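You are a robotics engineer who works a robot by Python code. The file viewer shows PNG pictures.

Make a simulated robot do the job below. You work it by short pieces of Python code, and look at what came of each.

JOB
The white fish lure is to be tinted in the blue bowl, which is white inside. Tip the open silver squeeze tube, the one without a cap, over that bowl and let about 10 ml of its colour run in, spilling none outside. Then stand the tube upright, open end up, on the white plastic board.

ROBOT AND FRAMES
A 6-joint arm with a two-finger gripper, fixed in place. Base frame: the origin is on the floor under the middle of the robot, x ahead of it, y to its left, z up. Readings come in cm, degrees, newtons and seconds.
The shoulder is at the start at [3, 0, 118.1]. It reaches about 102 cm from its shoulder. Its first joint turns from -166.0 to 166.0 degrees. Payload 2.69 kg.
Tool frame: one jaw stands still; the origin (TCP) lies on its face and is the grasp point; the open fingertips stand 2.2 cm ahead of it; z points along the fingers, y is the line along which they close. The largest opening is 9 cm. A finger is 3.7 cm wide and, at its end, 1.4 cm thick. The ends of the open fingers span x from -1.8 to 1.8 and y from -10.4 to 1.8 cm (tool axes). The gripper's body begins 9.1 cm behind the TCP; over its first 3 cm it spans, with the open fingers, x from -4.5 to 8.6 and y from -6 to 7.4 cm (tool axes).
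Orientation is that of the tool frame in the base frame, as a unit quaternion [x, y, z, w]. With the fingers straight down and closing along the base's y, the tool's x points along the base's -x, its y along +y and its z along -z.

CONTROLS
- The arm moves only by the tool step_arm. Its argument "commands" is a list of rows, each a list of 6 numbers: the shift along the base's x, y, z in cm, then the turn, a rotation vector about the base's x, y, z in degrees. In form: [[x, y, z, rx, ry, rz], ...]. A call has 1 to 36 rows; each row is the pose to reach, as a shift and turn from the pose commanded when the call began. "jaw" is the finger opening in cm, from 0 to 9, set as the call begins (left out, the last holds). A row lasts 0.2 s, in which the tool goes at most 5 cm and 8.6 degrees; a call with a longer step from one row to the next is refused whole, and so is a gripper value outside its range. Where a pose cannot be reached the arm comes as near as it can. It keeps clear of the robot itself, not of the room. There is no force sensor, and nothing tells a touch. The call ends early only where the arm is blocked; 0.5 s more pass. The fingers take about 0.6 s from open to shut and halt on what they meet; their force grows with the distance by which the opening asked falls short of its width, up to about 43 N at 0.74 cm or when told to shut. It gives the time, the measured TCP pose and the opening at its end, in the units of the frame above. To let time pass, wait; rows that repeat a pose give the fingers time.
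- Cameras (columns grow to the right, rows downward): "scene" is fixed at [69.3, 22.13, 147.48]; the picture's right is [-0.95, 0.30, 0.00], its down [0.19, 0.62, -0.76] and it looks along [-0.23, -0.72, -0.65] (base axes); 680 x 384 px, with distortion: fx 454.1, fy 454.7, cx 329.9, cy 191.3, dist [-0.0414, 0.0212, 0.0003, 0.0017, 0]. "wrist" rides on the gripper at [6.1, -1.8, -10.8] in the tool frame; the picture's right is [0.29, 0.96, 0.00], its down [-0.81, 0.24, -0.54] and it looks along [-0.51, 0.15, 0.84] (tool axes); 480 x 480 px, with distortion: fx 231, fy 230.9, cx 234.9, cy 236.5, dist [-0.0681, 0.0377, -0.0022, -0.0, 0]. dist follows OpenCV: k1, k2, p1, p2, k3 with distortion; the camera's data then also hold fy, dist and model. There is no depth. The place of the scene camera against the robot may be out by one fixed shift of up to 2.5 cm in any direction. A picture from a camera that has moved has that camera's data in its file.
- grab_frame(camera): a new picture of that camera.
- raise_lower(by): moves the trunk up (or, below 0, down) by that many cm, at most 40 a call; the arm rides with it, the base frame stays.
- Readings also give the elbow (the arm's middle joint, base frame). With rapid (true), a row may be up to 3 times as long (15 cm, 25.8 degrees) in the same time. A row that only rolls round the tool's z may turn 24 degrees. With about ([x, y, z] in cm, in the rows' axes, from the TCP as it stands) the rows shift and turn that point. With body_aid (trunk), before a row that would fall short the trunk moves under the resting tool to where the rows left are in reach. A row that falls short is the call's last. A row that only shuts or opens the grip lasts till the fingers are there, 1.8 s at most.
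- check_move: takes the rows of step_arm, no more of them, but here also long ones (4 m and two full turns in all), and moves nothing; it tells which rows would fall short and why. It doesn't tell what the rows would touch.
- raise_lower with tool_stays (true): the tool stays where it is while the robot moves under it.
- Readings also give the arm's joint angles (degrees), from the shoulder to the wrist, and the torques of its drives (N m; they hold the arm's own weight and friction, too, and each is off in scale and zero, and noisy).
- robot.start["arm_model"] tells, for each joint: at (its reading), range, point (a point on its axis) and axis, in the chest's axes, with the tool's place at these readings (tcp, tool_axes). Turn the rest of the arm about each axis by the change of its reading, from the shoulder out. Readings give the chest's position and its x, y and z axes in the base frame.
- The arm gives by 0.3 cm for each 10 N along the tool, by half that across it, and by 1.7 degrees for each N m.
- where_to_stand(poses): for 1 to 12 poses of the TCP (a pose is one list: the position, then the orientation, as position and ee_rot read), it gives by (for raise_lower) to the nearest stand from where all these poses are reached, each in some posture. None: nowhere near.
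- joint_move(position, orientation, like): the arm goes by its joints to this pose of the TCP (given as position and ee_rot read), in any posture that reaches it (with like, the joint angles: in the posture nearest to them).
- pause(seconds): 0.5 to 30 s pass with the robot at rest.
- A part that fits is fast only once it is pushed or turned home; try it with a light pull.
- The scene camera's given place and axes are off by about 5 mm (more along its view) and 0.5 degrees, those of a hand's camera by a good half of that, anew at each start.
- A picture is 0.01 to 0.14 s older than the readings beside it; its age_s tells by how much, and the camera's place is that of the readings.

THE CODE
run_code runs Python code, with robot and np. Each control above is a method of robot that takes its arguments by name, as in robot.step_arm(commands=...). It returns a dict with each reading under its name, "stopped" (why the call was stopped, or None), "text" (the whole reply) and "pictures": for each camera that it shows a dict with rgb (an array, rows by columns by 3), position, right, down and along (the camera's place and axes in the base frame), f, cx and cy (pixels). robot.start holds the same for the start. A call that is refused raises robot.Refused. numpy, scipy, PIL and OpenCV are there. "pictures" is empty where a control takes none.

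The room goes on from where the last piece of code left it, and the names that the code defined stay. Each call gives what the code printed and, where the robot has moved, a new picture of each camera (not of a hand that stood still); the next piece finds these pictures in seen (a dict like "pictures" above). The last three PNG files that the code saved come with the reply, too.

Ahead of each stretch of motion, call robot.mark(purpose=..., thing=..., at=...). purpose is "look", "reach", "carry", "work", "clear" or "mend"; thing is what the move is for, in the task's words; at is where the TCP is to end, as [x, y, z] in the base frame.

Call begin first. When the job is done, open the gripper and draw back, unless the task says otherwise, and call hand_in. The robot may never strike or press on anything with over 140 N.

Request:
begin()

```text
The code runs in /workdir/runs/start0.
t: 0.0
position: [25.22, -47.87, 113.47]
ee_rot: [-0.001, 1.0, 0.001, -0.002]
grip_width: 8.99
joint angles: [65.1, 21.9, 0.0, 100.6, 0.0, 57.5, -65.1]
joint torques: [0.46, -16.38, -0.82, -10.3, -0.05, 0.07, 0.13]
elbow: [10.92, -16.8, 154.2]
trunk travel left (down, up): [-25.0, 29.0]
chest position: [0.25, -0.28, 118.16]
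chest axes: [[1.0, 0.0002, -0.0014], [-0.0002, 1.0, 0.0023], [0.0014, -0.0023, 1.0]]
at 0 s; pictures: scene, wrist
```

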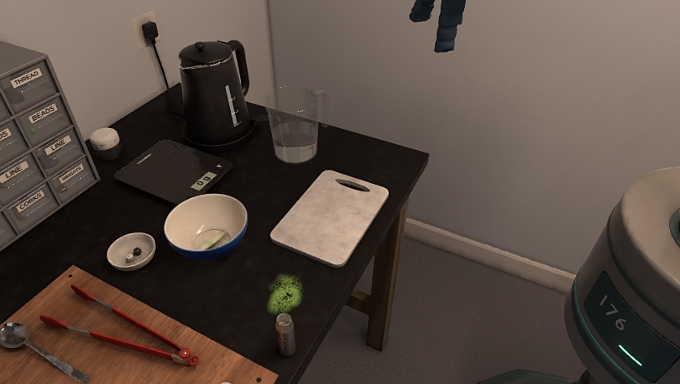

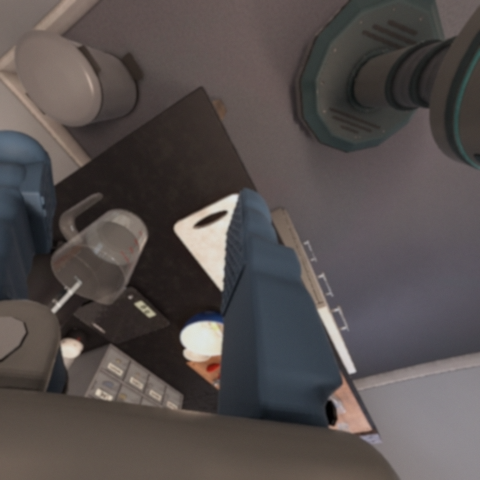

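```python
from PIL import Image
import cv2
st=robot.start
for k,v in st.items():
    if k!='pictures': print(k,v)
for c,p in st['pictures'].items():
    print(c,{k:v for k,v in p.items() if k!='rgb'})
s=st['pictures']['scene']['rgb']
Image.fromarray(s).resize((2040,1152),Image.LANCZOS).save('s.png')
Image.fromarray(s[250:384,220:350]).resize((910,938),Image.BICUBIC).save('s2.png')
Image.fromarray(s[170:290,90:280]).resize((1330,840),Image.BICUBIC).save('s3.png')
```

```text
stopped None
text t: 0.0
position: [25.22, -47.87, 113.47]
ee_rot: [-0.001, 1.0, 0.001, -0.002]
grip_width: 8.99
joint angles: [65.1, 21.9, 0.0, 100.6, 0.0, 57.5, -65.1]
joint torques: [0.46, -16.38, -0.82, -10.3, -0.05, 0.07, 0.13]
elbow: [10.92, -16.8, 154.2]
trunk travel left (down, up): [-25.0, 29.0]
chest position: [0.25, -0.28, 118.16]
chest axes: [[1.0, 0.0002, -0.0014], [-0.0002, 1.0, 0.0023], [0.0014, -0.0023, 1.0]]
t 0.0
position [25.22, -47.87, 113.47]
ee_rot [-0.001, 1.0, 0.001, -0.002]
grip_width 8.99
joint angles [65.1, 21.9, 0.0, 100.6, 0.0, 57.5, -65.1]
joint torques [0.46, -16.38, -0.82, -10.3, -0.05, 0.07, 0.13]
elbow [10.92, -16.8, 154.2]
trunk travel left (down, up) [-25.0, 29.0]
chest position [0.25, -0.28, 118.16]
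chest axes [[1.0, 0.0002, -0.0014], [-0.0002, 1.0, 0.0023], [0.0014, -0.0023, 1.0]]
arm_model {'at': [65.07, 21.88, 0.0, 100.56, -0.02, 57.48, -65.08], 'range': [[-164.0, 164.0], [-84.0, 118.0], [0.0, 0.0], [2.0, 147.0], [-164.0, 164.0], [-115.0, 115.0], [-172.0, 172.0]], 'point': [[2.85, 0.23, -17.24], [2.83, 0.27, 0.07], [4.72, -3.82, 11.37], [10.7, -16.68, 36.29], [15.86, -27.78, 33.23], [24.93, -47.3, 19.63], [24.94, -47.32, 12.63]], 'axis': [[0.0014, -0.0023, -1.0], [0.9068, 0.4215, 0.0003], [0.0, 0.0, 0.0], [0.9068, 0.4215, 0.0003], [0.3564, -0.7665, -0.5342], [0.9068, 0.4216, 0.0001], [0.0018, -0.0036, -1.0]], 'slides': [False, False, False, False, False, False, False], 'tcp': [24.97, -47.38, -4.17], 'tool_axes': [[-1.0, -0.0002, -0.0018], [-0.0002, 1.0, -0.0036], [0.0018, -0.0036, -1.0]]}
scene {'position': array([ 69.3 ,  22.13, 147.48]), 'right': array([-0.9547,  0.2976,  0.    ]), 'down': array([ 0.1947,  0.6247, -0.7562]), 'along': array([-0.2251, -0.7219, -0.6543]), 'f': 454.1, 'cx': 329.9, 'cy': 191.3, 'fy': 454.7, 'dist': array([-0.0414,  0.0212,  0.0003,  0.0017,  0.    ]), 'model': 'radial', 'age_s': 0.102}
wrist {'position': array([ 19.12, -49.69, 124.46]), 'right': array([-0.2885,  0.9575,  0.0025]), 'down': array([0.8095, 0.2425, 0.5347]), 'along': array([ 0.5114,  0.1562, -0.8451]), 'f': 231.0, 'cx': 234.9, 'cy': 236.5, 'fy': 230.9, 'dist': array([-0.0681,  0.0377, -0.0022, -0.    ,  0.    ]), 'model': 'radial', 'age_s': 0.129}
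at 0 s; pictures: s2.png, s3.png
```

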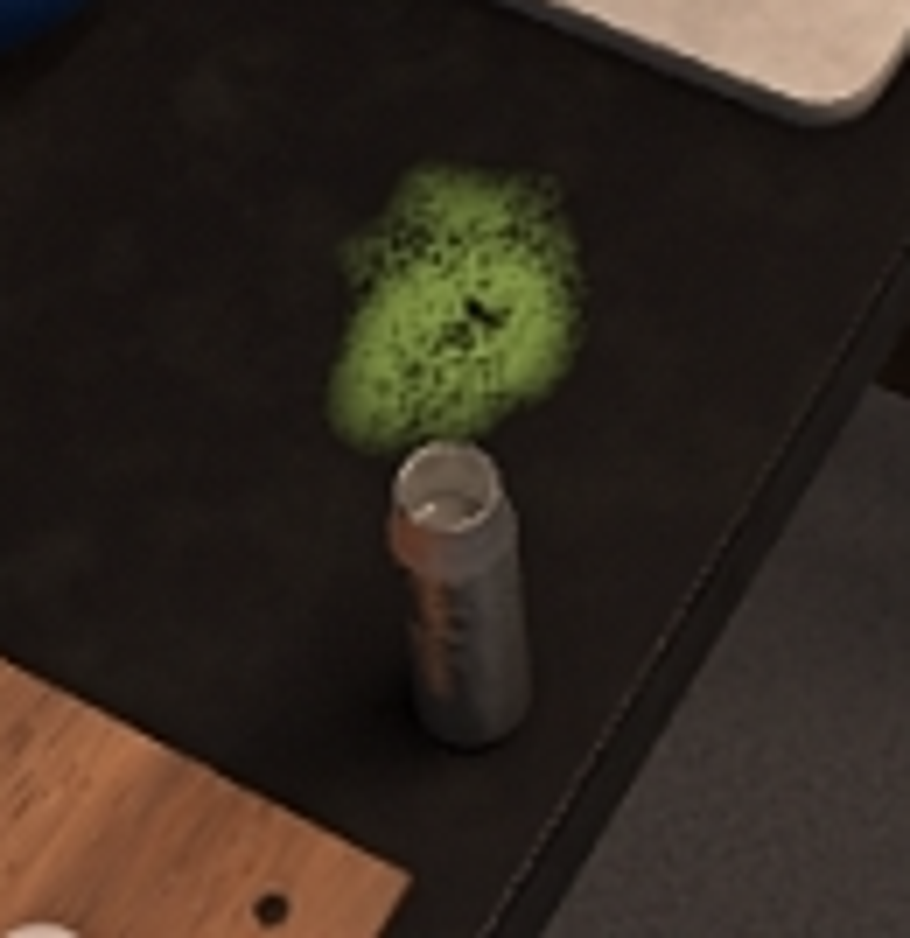

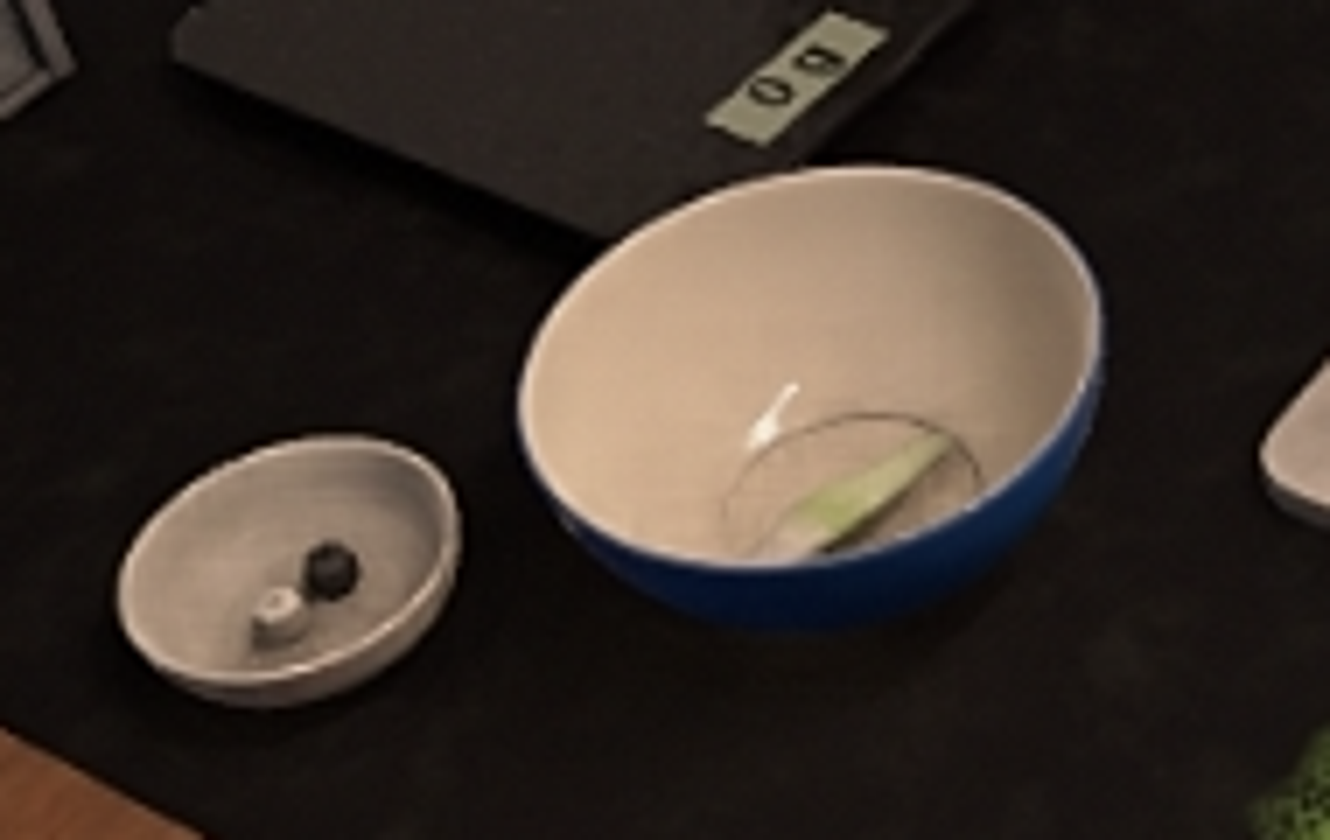

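View /workdir/runs/start0/s.png

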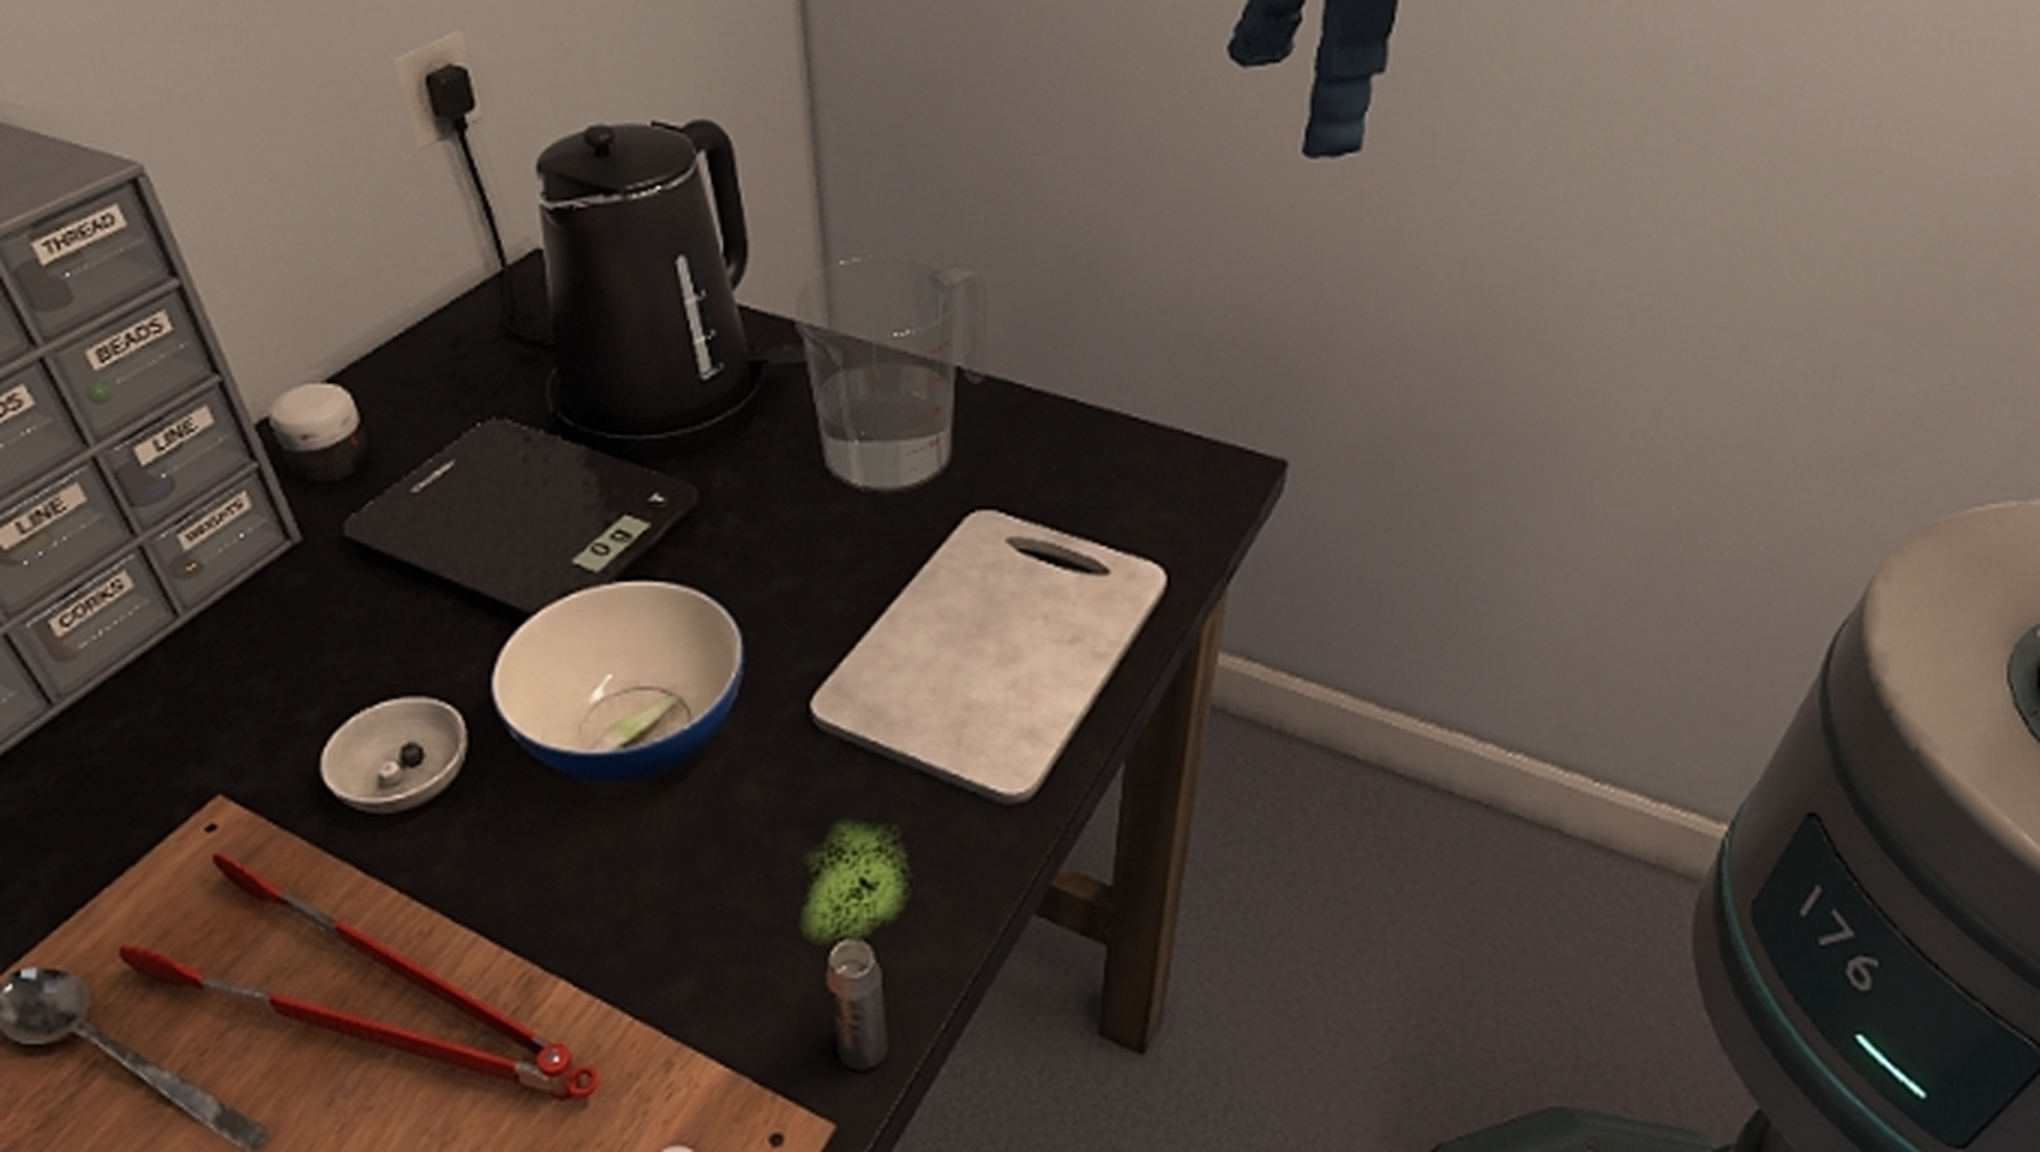

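```python
w=st['pictures']['wrist']['rgb']
Image.fromarray(w).resize((1440,1440),Image.BICUBIC).save('w.png')
Image.fromarray(w[170:450,130:410]).resize((1400,1400),Image.BICUBIC).save('w2.png')
```

```text
at 0 s; pictures: w.png, w2.png
```

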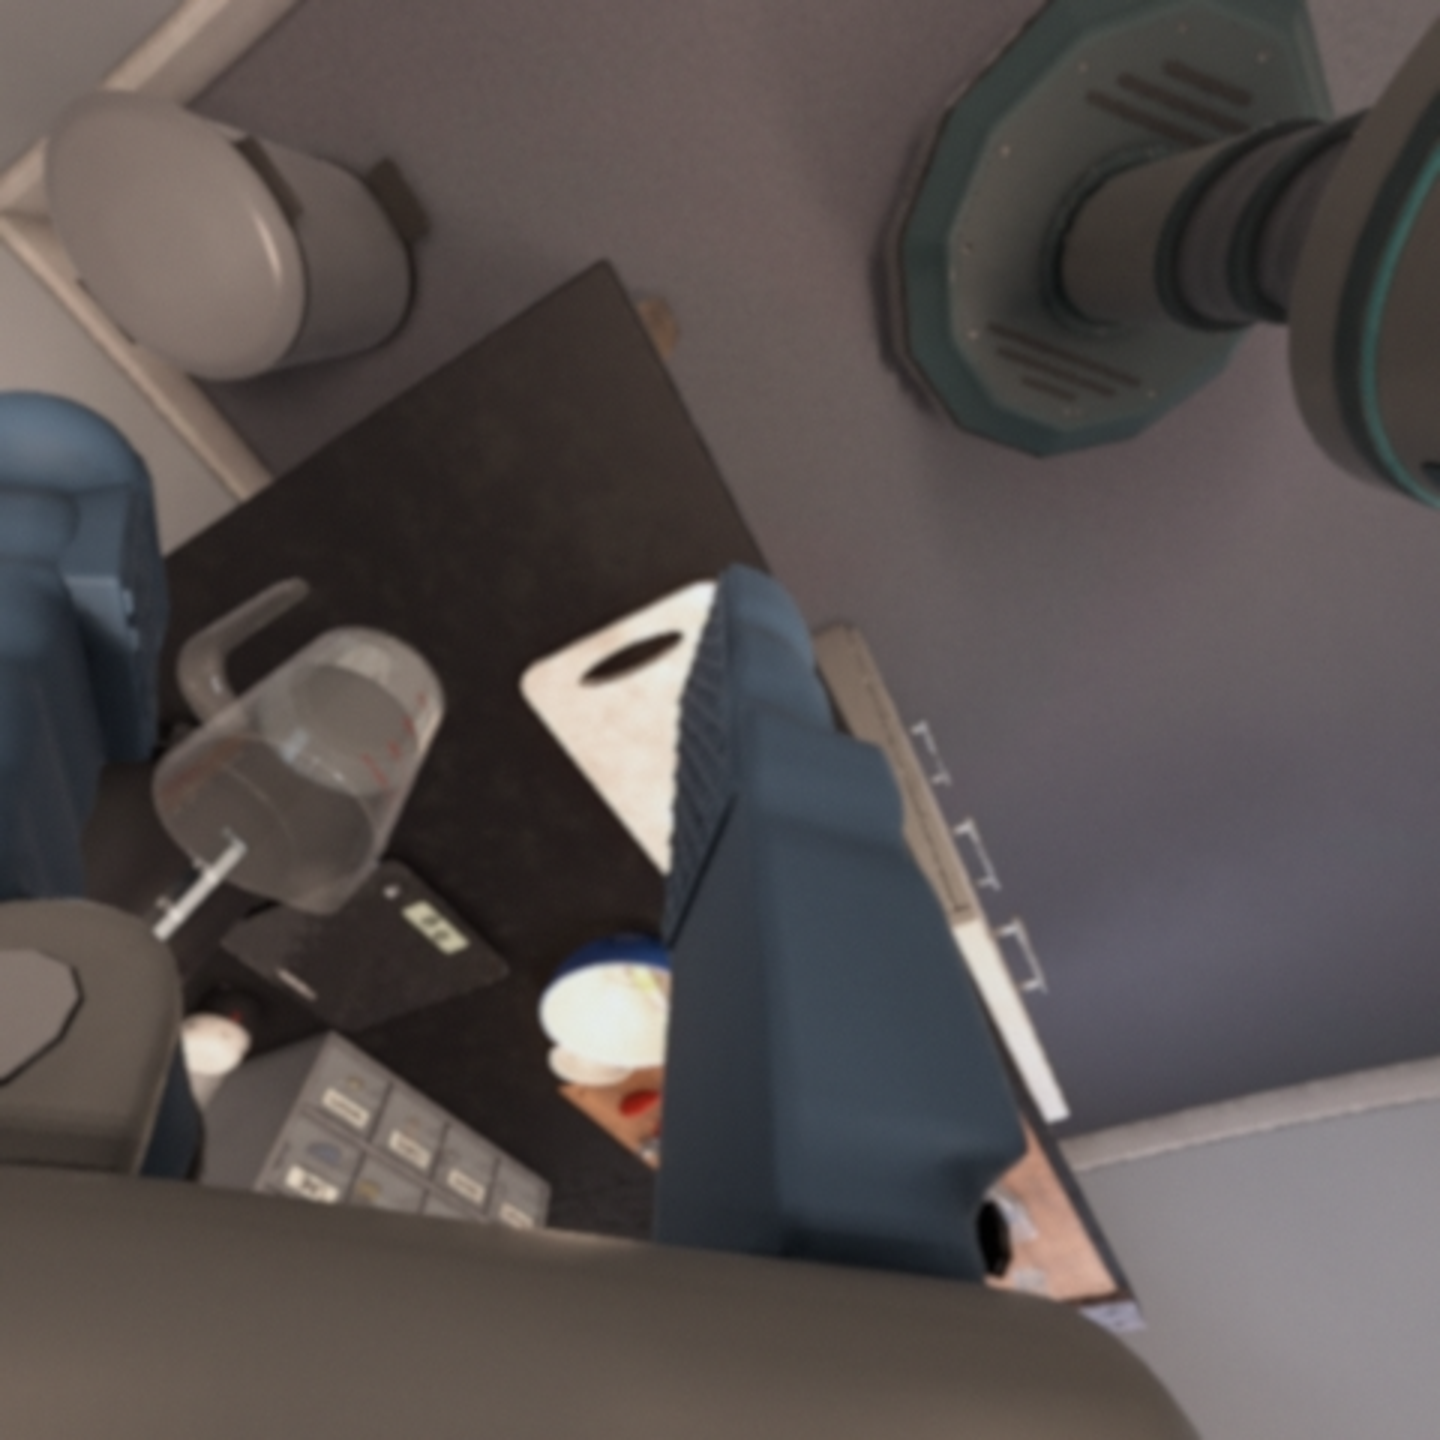

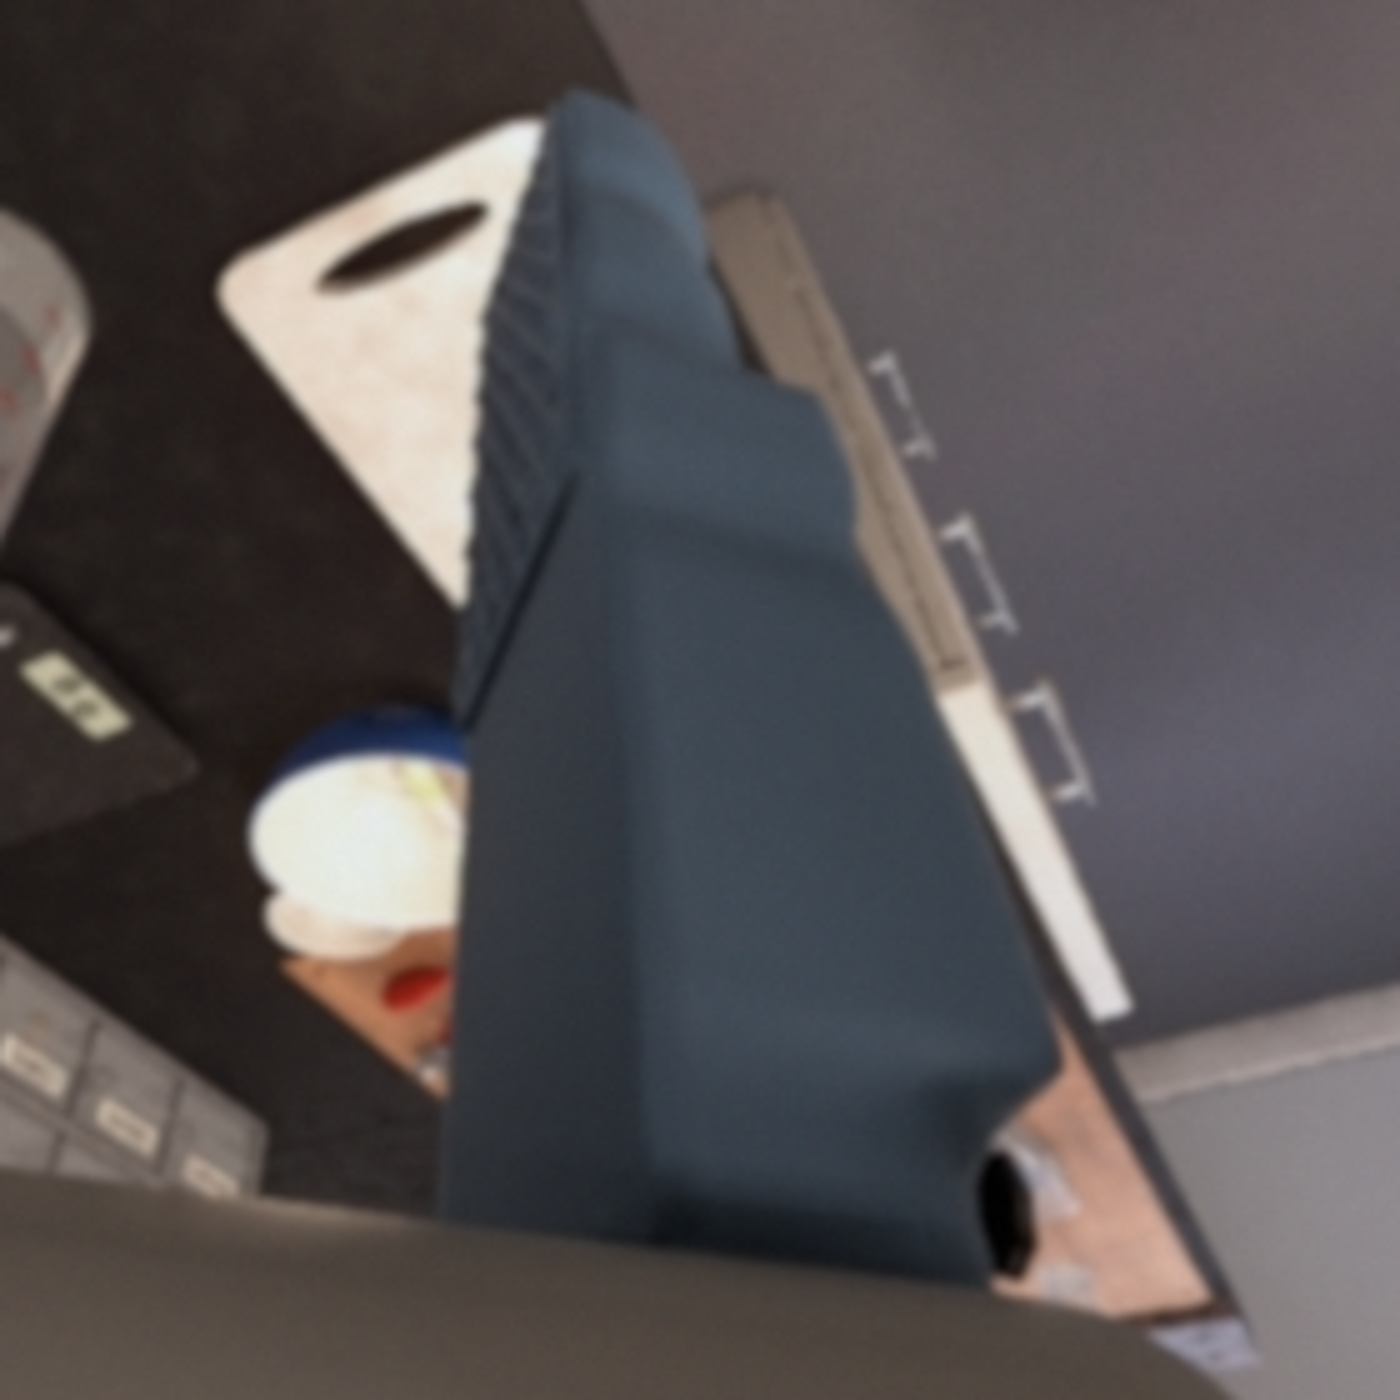

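```python
from scipy.spatial.transform import Rotation as Rot
from scipy.optimize import least_squares
np.set_printoptions(precision=2,suppress=True,linewidth=150)
def Kof(p): return np.array([[p['f'],0,p['cx']],[0,p['fy'],p['cy']],[0,0,1.]])
def Rof(p): return np.array([p['right'],p['down'],p['along']],float)
def ray(p,uv):
    n=cv2.undistortPoints(np.array([[uv]],float),Kof(p),np.array(p['dist'],float))[0,0]
    d=Rof(p).T@np.array([n[0],n[1],1.]); return np.array(p['position'],float),d/np.linalg.norm(d)
def proj(p,X):
    X=np.atleast_2d(np.array(X,float)); c=(X-np.array(p['position']))@Rof(p).T
    return cv2.projectPoints(c,np.zeros(3),np.zeros(3),Kof(p),np.array(p['dist'],float))[0][:,0,:]
def onz(p,uv,z):
    o,d=ray(p,uv); return o+d*(z-o[2])/d[2]
def tri(obs):
    A=np.zeros((3,3));b=np.zeros(3);rs=[ray(p,uv) for p,uv in obs]
    for o,d in rs:
        M=np.eye(3)-np.outer(d,d);A+=M;b+=M@o
    X=np.linalg.solve(A,b)
    return X,np.array([np.linalg.norm(np.cross(X-o,d)) for o,d in rs])
def up(X,Y,s=3,x0=0,y0=0): return (x0+(X+.5)/s-.5,y0+(Y+.5)/s-.5)
def crop(p,x0,y0,x1,y1,s,name,pts=None,gam=1):
    im=np.array(Image.fromarray(p['rgb'][y0:y1,x0:x1]).resize(((x1-x0)*s,(y1-y0)*s),Image.BICUBIC))
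    if gam!=1: im=(255*(im/255.)**gam).astype(np.uint8)
    if pts is not None:
        for u,v in pts:
            if abs(u)<5000 and abs(v)<5000: cv2.circle(im,(int(round((u-x0+.5)*s-.5)),int(round((v-y0+.5)*s-.5))),2,(0,255,255),-1)
    Image.fromarray(im).save(name)
S0=st['pictures']['scene'];W0=st['pictures']['wrist']
F={'corner':((1287,462),(605,259)),'hole1':((1007,540),(580,683)),'hole2':((1110,572),(683,636)),'wood':((220,795),(559,1088)),'disp':((611,544),(436,927)),'T':((657,499),(392,890)),'brand':((433,477),(297,985)),'cap':((314,404),(212,1043)),'weights':((213,520),(347,1105))}
for k,(a,b) in F.items(): print(k,*tri([(S0,up(*a)),(W0,up(*b))]))
```

```text
corner [ 19.99 -55.    82.9 ] [0.38 0.38]
hole1 [ 44.71 -51.3   83.51] [0.5 0.5]
hole2 [ 38.95 -45.46  83.88] [0.37 0.37]
wood [ 98.64 -43.4   82.45] [0.44 0.44]
disp [ 72.8  -58.78  83.97] [0.54 0.54]
T [ 68.9  -62.74  84.23] [0.6 0.6]
brand [ 85.41 -71.09  84.08] [0.54 0.54]
cap [ 93.44 -78.29  87.27] [1.11 1.11]
weights [ 99.48 -64.9   87.73] [0.68 0.68]
at 0 s; pictures: none, as the robot has not moved
```

```python
zt=82.6
for k,a in {'corner':(1287,462),'edge':(870,1145),'tube base':(861,1050),'green':(857,882),'board c':(990,655),'b1':(975,505),'b2':(1172,570),'b3':(1020,808),'b4':(805,712),'bowl base':(636,725),'dish':(395,770),'jug':(888,455),'wood c1':(835,1127),'wood c2':(220,795),'kettle':(655,385)}.items(): print(k,onz(S0,up(*a),zt))
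for z in (88,90,91,92,93,94,95): print(z,onz(S0,up(447,487,7,220,250),z))
# bowl rim
rim=[(518,410),(560,310),(680,215),(870,165),(1020,205),(1103,320),(1060,440),(930,530),(750,572),(600,535)]
for z in (87,88,89,90,91):
    P=np.array([onz(S0,up(a,b,7,90,170),z) for a,b in rim])
    r=least_squares(lambda q:np.hypot(P[:,0]-q[0],P[:,1]-q[1])-q[2],[70,-40,7]);print(z,r.x,np.abs(r.fun).max())
rimw=[(250,830),(280,780),(380,752),(460,765),(290,895),(370,925),(450,925)]
def circ(c,r,n=200):
    a=np.linspace(0,2*np.pi,n);return np.c_[c[0]+r*np.cos(a),c[1]+r*np.sin(a),np.full(n,c[2])]
def fr(q):
    out=[]
    for p,L in ((S0,[up(a,b,7,90,170) for a,b in rim]),(W0,[up(a,b,5,130,170) for a,b in rimw])):
        for uv in L:
            X=onz(p,uv,q[2]);out.append(np.hypot(X[0]-q[0],X[1]-q[1])-q[3])
    return out
r=least_squares(fr,[70,-40,89,7]);print(r.x,r.fun)
```

```text
corner [ 20.05 -55.61  82.6 ]
edge [ 65.45 -10.27  82.6 ]
tube base [ 64.69 -15.41  82.6 ]
green [ 62.45 -25.86  82.6 ]
board c [ 49.51 -41.51  82.6 ]
b1 [ 45.68 -57.7   82.6 ]
b2 [ 34.16 -46.03  82.6 ]
b3 [ 51.72 -28.26  82.6 ]
b4 [ 62.63 -40.02  82.6 ]
bowl base [ 73.36 -42.13  82.6 ]
dish [ 88.4  -42.73  82.6 ]
jug [ 50.52 -66.1   82.6 ]
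wood c1 [ 66.9  -11.69  82.6 ]
wood c2 [ 98.91 -43.81  82.6 ]
kettle [ 67.41 -82.29  82.6 ]
88 [ 64.37 -17.37  88.  ]
90 [ 64.53 -16.04  90.  ]
91 [ 64.62 -15.38  91.  ]
92 [ 64.7  -14.71  92.  ]
93 [ 64.78 -14.05  93.  ]
94 [ 64.87 -13.39  94.  ]
95 [ 64.95 -12.72  95.  ]
87 [ 73.52 -43.54   7.76] 0.1284038323953416
88 [ 73.45 -42.46   7.63] 0.12628075014574947
89 [ 73.38 -41.37   7.5 ] 0.12415766943316697
90 [ 73.31 -40.28   7.38] 0.12203458991177563
91 [ 73.24 -39.2    7.25] 0.11991151187397353
[ 73.11 -41.22  88.86   7.49] [ 0.43  0.37  0.31  0.37 -0.07 -0.25 -0.33 -0.46 -0.15  0.08 -0.7  -0.2   0.42  0.67 -0.71 -0.2   0.41]
at 0 s; pictures: none, as the robot has not moved
```

```python
am=st['arm_model']
Q0=np.array(am['at']);PT=np.array(am['point']);AX=np.array(am['axis']);RG=np.array(am['range'])
TCP0=np.array(am['tcp']);TA0=np.array(am['tool_axes']).T
CH=np.array(st['chest position']);CA=np.array(st['chest axes']).T
J=[0,1,3,4,5,6]
def fk(q,dz=0):
    p=TCP0.copy();R=TA0.copy()
    for i in J[::-1]:
        r=Rot.from_rotvec(AX[i]/np.linalg.norm(AX[i])*np.radians(q[i]-Q0[i])).as_matrix()
        p=PT[i]+r@(p-PT[i]);R=r@R
    return CH+[0,0,dz]+CA@p,CA@R
def ik(p,R,q0,dz=0):
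    def f(x):
        q=np.zeros(7);q[J]=x;a,b=fk(q,dz)
        return np.r_[a-p,20*Rot.from_matrix(b@R.T).as_rotvec()]
    r=least_squares(f,np.array(q0)[J],method='lm');q=np.zeros(7);q[J]=r.x
    return q,np.linalg.norm(r.fun)
print(fk(Q0))
def hv(a): return np.array([np.cos(np.radians(a)),np.sin(np.radians(a)),0.])
UP=np.array([0,0,1.])
def Rg(psi,p):
    f=hv(psi);c,s=np.cos(np.radians(p)),np.sin(np.radians(p))
    z=c*f-s*UP;x=s*f+c*UP
    return np.c_[x,np.cross(z,x),z]
def tilt(az,th): return Rot.from_rotvec(np.cross(UP,hv(az))*np.radians(th)).as_matrix()
def path(keys,q,dz=0,n=6):
    for (p0,R0),(p1,R1) in zip(keys[:-1],keys[1:]):
        rv=Rot.from_matrix(R1@R0.T).as_rotvec()
        for t in np.linspace(0,1,n+1)[1:]:
            q,e=ik(p0+(p1-p0)*t,Rot.from_rotvec(rv*t).as_matrix()@R0,q,dz)
            print('  ',np.round(q[J]),round(e,2))
        print()
    return q
for psi,al,j7 in ((15,65,150),(-45,-65,-150)):
    p=42
    print('psi',psi)
    Rq=Rg(psi,p);tube=np.array([64.7,-15.4,86.8]);G=tube+1.35*Rq[:,1]
    q,e=ik(G,Rq,[14,40,0,100,0 ,-30,j7]);print(q,e)
    psib=psi if psi>0 else -70
    Rb=Rg(psib,p);m=Rb.T@(UP*4.2)+[0,-1.35,0];M=np.array([73,-42,94.])
    keys=[(G,Rq),(G+[0,0,10],Rq),(M+[0,0,6]-Rb@m,Rb)]+[(M-tilt(psib+al,t)@Rb@m,tilt(psib+al,t)@Rb) for t in (45,85)]
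    path(keys,q,n=4)
```

```text
(array([ 25.22, -47.65, 113.85]), array([[-1., -0.,  0.],
       [-0.,  1., -0.],
       [-0., -0., -1.]]))
psi 15
[ 25.37  55.85   0.   108.54 -52.79 -37.17 196.75] 4.323040207125614e-14
   [ 25.  53. 110. -55. -36. 199.] 0.0
   [ 25.  49. 111. -57. -35. 202.] 0.0
   [ 25.  46. 112. -60. -34. 206.] 0.0
   [ 25.  43. 113. -64. -32. 210.] 0.0

   [ 31.  47. 103. -78. -33. 221.] 0.0
   [ 35.  52.  91. -92. -35. 233.] 0.0
   [  39.   59.   77. -104.  -38.  246.] 0.0
   [  42.   67.   59. -116.  -44.  258.] 0.0

   [  40.   65.   64. -118.  -34.  252.] 0.0
   [  38.   63.   68. -117.  -23.  244.] 0.0
   [  36.   63.   71. -111.  -12.  231.] 0.0
   [ 34.  63.  74. -43.  -4. 158.] 0.0

   [ 32.  62.  76.  31. -10.  79.] 0.0
   [ 30.  63.  78.  40. -20.  64.] 0.0
   [ 28.  63.  79.  42. -29.  57.] 0.0
   [ 27.  65.  80.  42. -38.  52.] 0.0

psi -45
[   4.57   55.17    0.    111.04   51.03  -38.31 -194.45] 1.7100100137393568e-14
   [   5.   52.  112.   53.  -37. -197.] 0.0
   [   5.   49.  114.   55.  -36. -200.] 0.0
   [   5.   45.  114.   58.  -35. -203.] 0.0
   [   5.   42.  115.   62.  -33. -207.] 0.0

   [  10.   45.  107.   69.  -32. -215.] 0.0
   [  15.   50.   98.   79.  -31. -226.] 0.0
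   [  19.   55.   86.   92.  -32. -238.] 0.0
   [  22.   61.   71.  106.  -35. -253.] 0.0

   [  24.   60.   74.  106.  -25. -246.] 0.0
   [  26.   60.   76.  103.  -15. -236.] 0.0
   [  29.   61.   77.   75.   -5. -202.] 0.0
   [  31.   63.   78.  146.    8. -268.] 0.0

   [  33.   63.   79.  131.   17. -248.] 0.0
   [  35.   64.   80.  128.   26. -239.] 0.0
   [  36.   65.   79.  127.   35. -233.] 0.0
   [  37.   67.   79.  128.   43. -228.] 0.0
at 0 s; pictures: none, as the robot has not moved
```

```python
WC=np.array([24.93,-47.3,19.63])
def jac(q,dz=0):
    p,R=fk(q,dz);Jm=[]
    for i in J:
        qq=q.copy();qq[i]+=.01;a,b=fk(qq,dz);Jm.append(np.r_[a-p,20*Rot.from_matrix(b@R.T).as_rotvec()]/.01)
    return np.array(Jm).T
# closed form (ideal) ik for the search
L1=np.linalg.norm((PT[3]-PT[1])-((PT[3]-PT[1])@AX[1])*AX[1]);L2=np.linalg.norm(PT[5]-PT[3]);L3=np.linalg.norm(TCP0-PT[5])
SH=CH+PT[1]
def ikc(p,R,dz=0,flip=False):
    w=p-L3*R[:,2]-SH-[0,0,dz];j1=-np.arctan2(w[1],w[0]);r=np.hypot(w[0],w[1]);d=np.linalg.norm(w)
    c=(d*d-L1*L1-L2*L2)/(2*L1*L2)
    if abs(c)>1: return None
    j4=np.arccos(c);el=np.arctan2(w[2],r);a=el+np.arctan2(L2*np.sin(j4),L1+L2*np.cos(j4));fp=a-j4
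    h=hv(-np.degrees(j1));zf=np.cos(fp)*h+np.sin(fp)*UP;yf=np.cross(UP,h);xf=np.cross(yf,zf)
    M=np.c_[xf,yf,zf].T@R;e=Rot.from_matrix(M).as_euler('ZYZ',degrees=True)
    if flip: e=np.array([e[0]+180,-e[1],e[2]+180])
    e=(e+180)%360-180
    return np.r_[np.degrees(j1),90-np.degrees(a),np.degrees(j4),e]
print(L1,L2,L3,ikc(*fk(Q0)),ikc(G,Rq))
import itertools,warnings
warnings.simplefilter('ignore')
res=[]
tube=np.array([64.7,-15.4,86.8]);M=np.array([73,-42,94.])
for p,dz,psib,al,flip in itertools.product((35,45),(-20,-10,0,10),range(-90,41,10),(-90,-70,-50,50,70,90),(0,1)):
    Rb=Rg(psib,p);m=Rb.T@(UP*4.2)+[0,-1.35,0];qs=[]
    for t in range(0,91,10):
        R=tilt(psib+al,t)@Rb;q=ikc(M+[0,0,5*(1-t/90)]-R@m,R,dz,flip)
        if q is None: break
        qs.append(q)
    if len(qs)<10: continue
    qs=np.array(qs)
    if np.abs(qs[:,3]).max()>158 or np.abs(qs[:,5]).max()>166 or np.abs(qs[:,4]).min()<17 or qs[:,2].min()<25: continue
    stp=np.abs(np.diff(qs,axis=0)).max()
    if stp>22: continue
    res.append((p,dz,psib,al,flip,round(stp),np.round(qs[0]),np.round(qs[-1]),round(np.degrees(np.arctan2(R[1,2],R[0,2])))))
print(len(res))
for r in res:
    if r[0]==45 and r[3]>0 and r[1] in(-10,0): print(r)
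```

```text
40.75693549882892 37.65146610691276 23.800168066633475 [ 65.06  27.44  88.99  -0.01  63.5  -65.08] [   4.56   60.74   99.46 -122.36   34.8   -22.65]
82
(45, -10, -60, 90, 0, 9, array([  25.,   57.,   64.,  -52.,   31., -106.]), array([  16.,   88.,   25.,  -90.,   89., -157.]), -105)
(45, -10, -60, 90, 1, 9, array([ 25.,  57.,  64., 128., -31.,  74.]), array([ 16.,  88.,  25.,  90., -89.,  23.]), -105)
(45, -10, -50, 90, 0, 8, array([  27.,   55.,   67.,  -47.,   22., -119.]), array([  17.,   80.,   43.,  -96.,   80., -147.]), -95)
(45, -10, -50, 90, 1, 8, array([ 27.,  55.,  67., 133., -22.,  61.]), array([ 17.,  80.,  43.,  84., -80.,  33.]), -95)
(45, -10, 0, 50, 0, 18, array([ 39.,  59.,  58.,  50.,  36., 106.]), array([ 20.,  72.,  42., -70.,  65., 165.]), -93)
(45, 0, -50, 90, 0, 9, array([ 27.,  64.,  66., -67.,  17., -97.]), array([  17.,   93.,   32.,  -97.,   80., -145.]), -95)
(45, 0, -50, 90, 1, 9, array([ 27.,  64.,  66., 113., -17.,  83.]), array([ 17.,  93.,  32.,  83., -80.,  35.]), -95)
at 0 s; pictures: none, as the robot has not moved
```

```python
def pose(r): return np.array(r['position'],float),Rot.from_quat(r['ee_rot']).as_matrix()
CMD=list(pose(st)); LAST=st
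def rows_of(P):
    return [list(map(float,np.r_[p-CMD[0],np.degrees(Rot.from_matrix(R@CMD[1].T).as_rotvec())])) for p,R in P]
def steps(P):
    Q=[tuple(CMD)]+list(P)
    return max(np.linalg.norm(b[0]-a[0]) for a,b in zip(Q,Q[1:])),max(np.degrees(Rot.from_matrix(b[1]@a[1].T).magnitude()) for a,b in zip(Q,Q[1:]))
LOG=[]
def run(P,jaw=None):
    global LAST
    kw={} if jaw is None else {'jaw':jaw}
    r=robot.step_arm(commands=rows_of(P),**kw);LAST=r;LOG.append(r)
    CMD[0],CMD[1]=P[-1][0].copy(),P[-1][1].copy()
    p,R=pose(r)
    print('t',r['t'],'stopped',r['stopped'],'pos',p,'err',p-CMD[0],np.degrees(Rot.from_matrix(R@CMD[1].T).as_rotvec()),'grip',r['grip_width'],'q',r['joint angles'])
    return r
def ease(n,a=.25):
    t=np.linspace(0,1,401);v=np.minimum(1,np.minimum(t,1-t)/a);v=np.sin(v*np.pi/2);s=np.cumsum(v);s=(s-s[0])/(s[-1]-s[0])
    return np.interp(np.arange(1,n+1)/n,t,s)
def slerp(R0,R1,t): return Rot.from_rotvec(Rot.from_matrix(R1@R0.T).as_rotvec()*t).as_matrix()@R0
def line(p1,R1,n,p0=None,R0=None):
    p0=CMD[0] if p0 is None else p0;R0=CMD[1] if R0 is None else R0
    return [(p0+(p1-p0)*t,slerp(R0,R1,t)) for t in ease(n)]
def qpath(P,q=None,every=1,dz=0):
    q=np.array(LAST['joint angles'],float) if q is None else q
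    for i,(p,R) in enumerate(P):
        q,e=ik(p,R,q,dz)
        if i%every==0 or i==len(P)-1: print(i,p,np.round(q[J]),round(e,2))
    return q
p=47;psi=12
Rq=Rg(psi,p);tube=np.array([64.7,-15.4,87.0]);G=tube+1.6*Rq[:,1]
A1=G-9*hv(psi)+[0,0,10]
q1,e=ik(A1,Rq,[25,45,0,112,120,34,27]);print(q1,e)
P=[]
for t in ease(30,.2):
    a,R=fk(Q0+(q1-Q0)*t)
    pp=CMD[0]+(A1-CMD[0])*t; pp[2]=CMD[0][2]+(A1[2]-CMD[0][2])*t**1.5
    P.append((pp,R))
print(steps(P));q=qpath(P,every=3)
print(robot.check_move(commands=rows_of(P))['text'])
print('grasp');q=qpath(line(G,Rq,3,A1,Rq),q)
Rb=Rg(-35,p);m=Rb.T@(UP*4.)+[0,-1.35,0];M=np.array([73,-41.5,94.5]);az=-115
print('lift');q=qpath(line(G+[0,0,10],Rq,2,G,Rq),q)
R=tilt(az,25)@Rb
print('carry');q=qpath(line(M+[0,0,5]-R@m,R,5,G+[0,0,10],Rq),q)
print('pour');q=qpath([(M-tilt(az,t)@Rb@m,tilt(az,t)@Rb) for t in (45,55,65,75,85,95)],q)
```

```text
[ 30.8   36.55   0.   124.23 116.57  31.21  25.57] 2.7089724373109774e-14
(np.float64(1.875753132123269), np.float64(7.2187750134388144))
0 [ 25.39 -47.71 113.46] [ 65.  22. 101.   1.  57. -65.] 0.0
3 [ 27.57 -45.67 113.13] [ 65.  22. 102.   9.  57. -61.] 0.0
6 [ 31.09 -42.37 112.11] [ 65.  22. 105.  21.  56. -52.] 0.0
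9 [ 34.72 -38.97 110.68] [ 63.  23. 109.  33.  55. -42.] 0.0
12 [ 38.35 -35.58 108.93] [ 61.  24. 114.  45.  52. -32.] 0.0
15 [ 41.98 -32.18 106.93] [ 57.  26. 118.  58.  48. -21.] 0.0
18 [ 45.61 -28.78 104.69] [ 52.  28. 122.  72.  44. -10.] 0.0
21 [ 49.24 -25.38 102.24] [ 46.  30. 125.  87.  40.   1.] 0.0
24 [ 52.85 -22.    99.62] [ 38.  33. 125. 103.  36.  12.] 0.0
27 [ 55.63 -19.39  97.47] [ 32.  36. 125. 114.  32.  23.] 0.0
29 [ 56.23 -18.84  97.  ] [ 31.  37. 124. 117.  31.  26.] 0.0
every row is in reach
grasp
0 [ 58.85 -18.28  94.02] [ 29.  42. 120. 121.  31.  23.] 0.0
1 [ 62.44 -17.52  89.95] [ 26.  49. 113. 125.  31.  21.] 0.0
2 [ 65.03 -16.97  87.  ] [ 24.  54. 108. 127.  30.  21.] 0.0
lift
0 [ 65.03 -16.97  92.02] [ 24.  48. 110. 121.  28.  28.] 0.0
1 [ 65.03 -16.97  97.  ] [ 24.  42. 111. 112.  25.  38.] 0.0
carry
0 [ 66.11 -20.22  96.77] [ 26.  43. 108. 111.  25.  45.] 0.0
1 [ 68.05 -26.07  96.36] [ 30.  47. 101. 107.  24.  60.] 0.0
2 [ 70.   -31.93  95.95] [ 32.  51.  93. 100.  22.  78.] 0.0
3 [ 71.93 -37.77  95.54] [ 35.  56.  83.  89.  20. 101.] 0.0
4 [ 72.99 -40.96  95.31] [ 36.  59.  77.  79.  19. 117.] 0.0
pour
0 [ 73.59 -39.69  90.73] [ 39.  67.  71.  91.  36. 117.] 0.0
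1 [ 73.85 -39.12  91.12] [ 41.  69.  69.  93.  44. 121.] 0.0
2 [ 74.08 -38.62  91.6 ] [ 42.  72.  66.  95.  52. 126.] 0.0
3 [ 74.27 -38.21  92.18] [ 43.  75.  64.  98.  59. 130.] 0.0
4 [ 74.42 -37.89  92.83] [ 43.  78.  61. 102.  66. 135.] 0.0
5 [ 74.52 -37.68  93.52] [ 43.  81.  58. 106.  72. 140.] 0.0
at 0 s; pictures: scene, wrist
```

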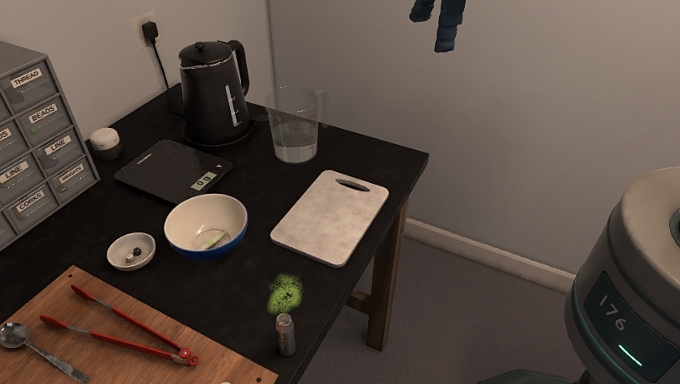

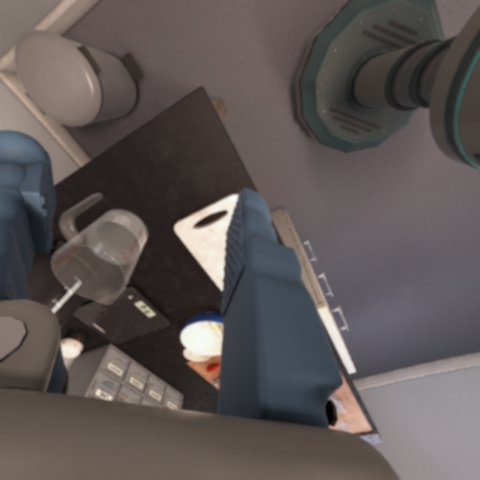

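```python
robot.mark(purpose='reach',thing='open silver squeeze tube',at=[float(x) for x in G])
r1=run(P,jaw=5.5)
W1=robot.grab_frame(camera='wrist')['pictures']['wrist'];S1=r1['pictures']['scene']
print({k:v for k,v in W1.items() if k!='rgb'})
crop(W1,0,0,480,480,3,'w.png',proj(W1,[[64.7,-15.4,82.6],[64.62,-15.38,91]]))
```

```text
t 7.2 stopped None pos [ 56.08 -18.84  97.19] err [-0.15 -0.    0.19] [0.16 0.16 0.41] grip 5.48 q [30.9, 35.6, 0.0, 124.8, 115.5, 31.2, 26.4]
Traceback (most recent call last):
  File "code8", line 4, in <module>
    W1=robot.grab_frame(camera='wrist')['pictures']['wrist'];S1=r1['pictures']['scene']
                                                                ~~~~~~~~~~~~~~^^^^^^^^^
KeyError: 'scene'
at 7 s; pictures: scene, wrist
```

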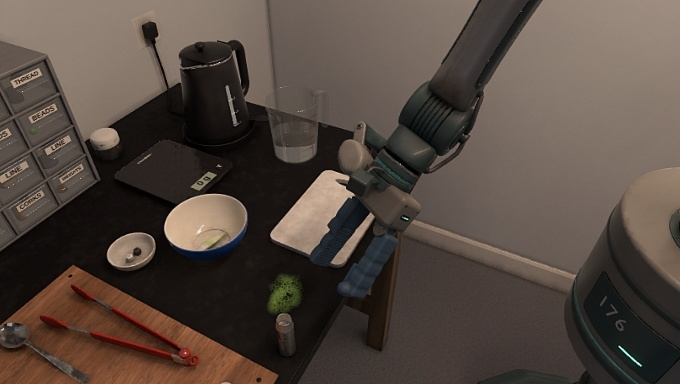

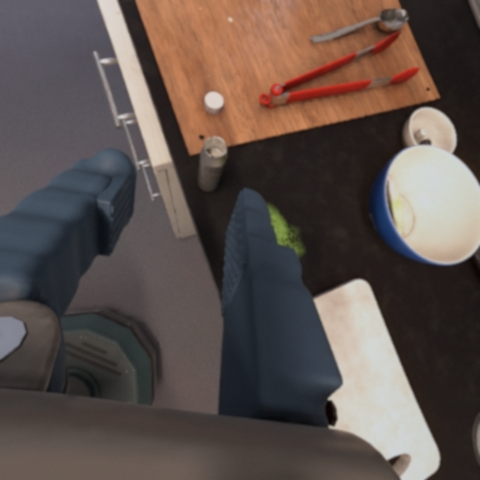

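```python
def grab(c,n=6):
    L=[robot.grab_frame(camera=c)['pictures'][c] for _ in range(n)]
    p=dict(L[-1]);p['rgbf']=np.mean([l['rgb'].astype(float) for l in L],0);p['rgb']=np.round(p['rgbf']).astype(np.uint8);return p
W1=grab('wrist');S1=grab('scene')
print({k:v for k,v in W1.items() if k not in('rgb','rgbf')})
crop(W1,175,120,255,200,14,'a.png',proj(W1,[[64.7,-15.4,82.6],[64.62,-15.38,91]]),gam=.7)
crop(S1,255,300,320,365,16,'b.png',gam=.6)
crop(W1,350,120,480,280,8,'c.png',gam=1.5)
```

```text
{'position': array([ 52.87, -17.5 , 109.35]), 'right': array([ 0.41, -0.89,  0.19]), 'down': array([-0.88, -0.44, -0.16]), 'along': array([ 0.22, -0.1 , -0.97]), 'f': 231.0, 'cx': 234.9, 'cy': 236.5, 'fy': 230.9, 'dist': array([-0.07,  0.04, -0.  , -0.  ,  0.  ]), 'model': 'radial', 'age_s': 0.107}
at 7 s; pictures: a.png, b.png, c.png
```

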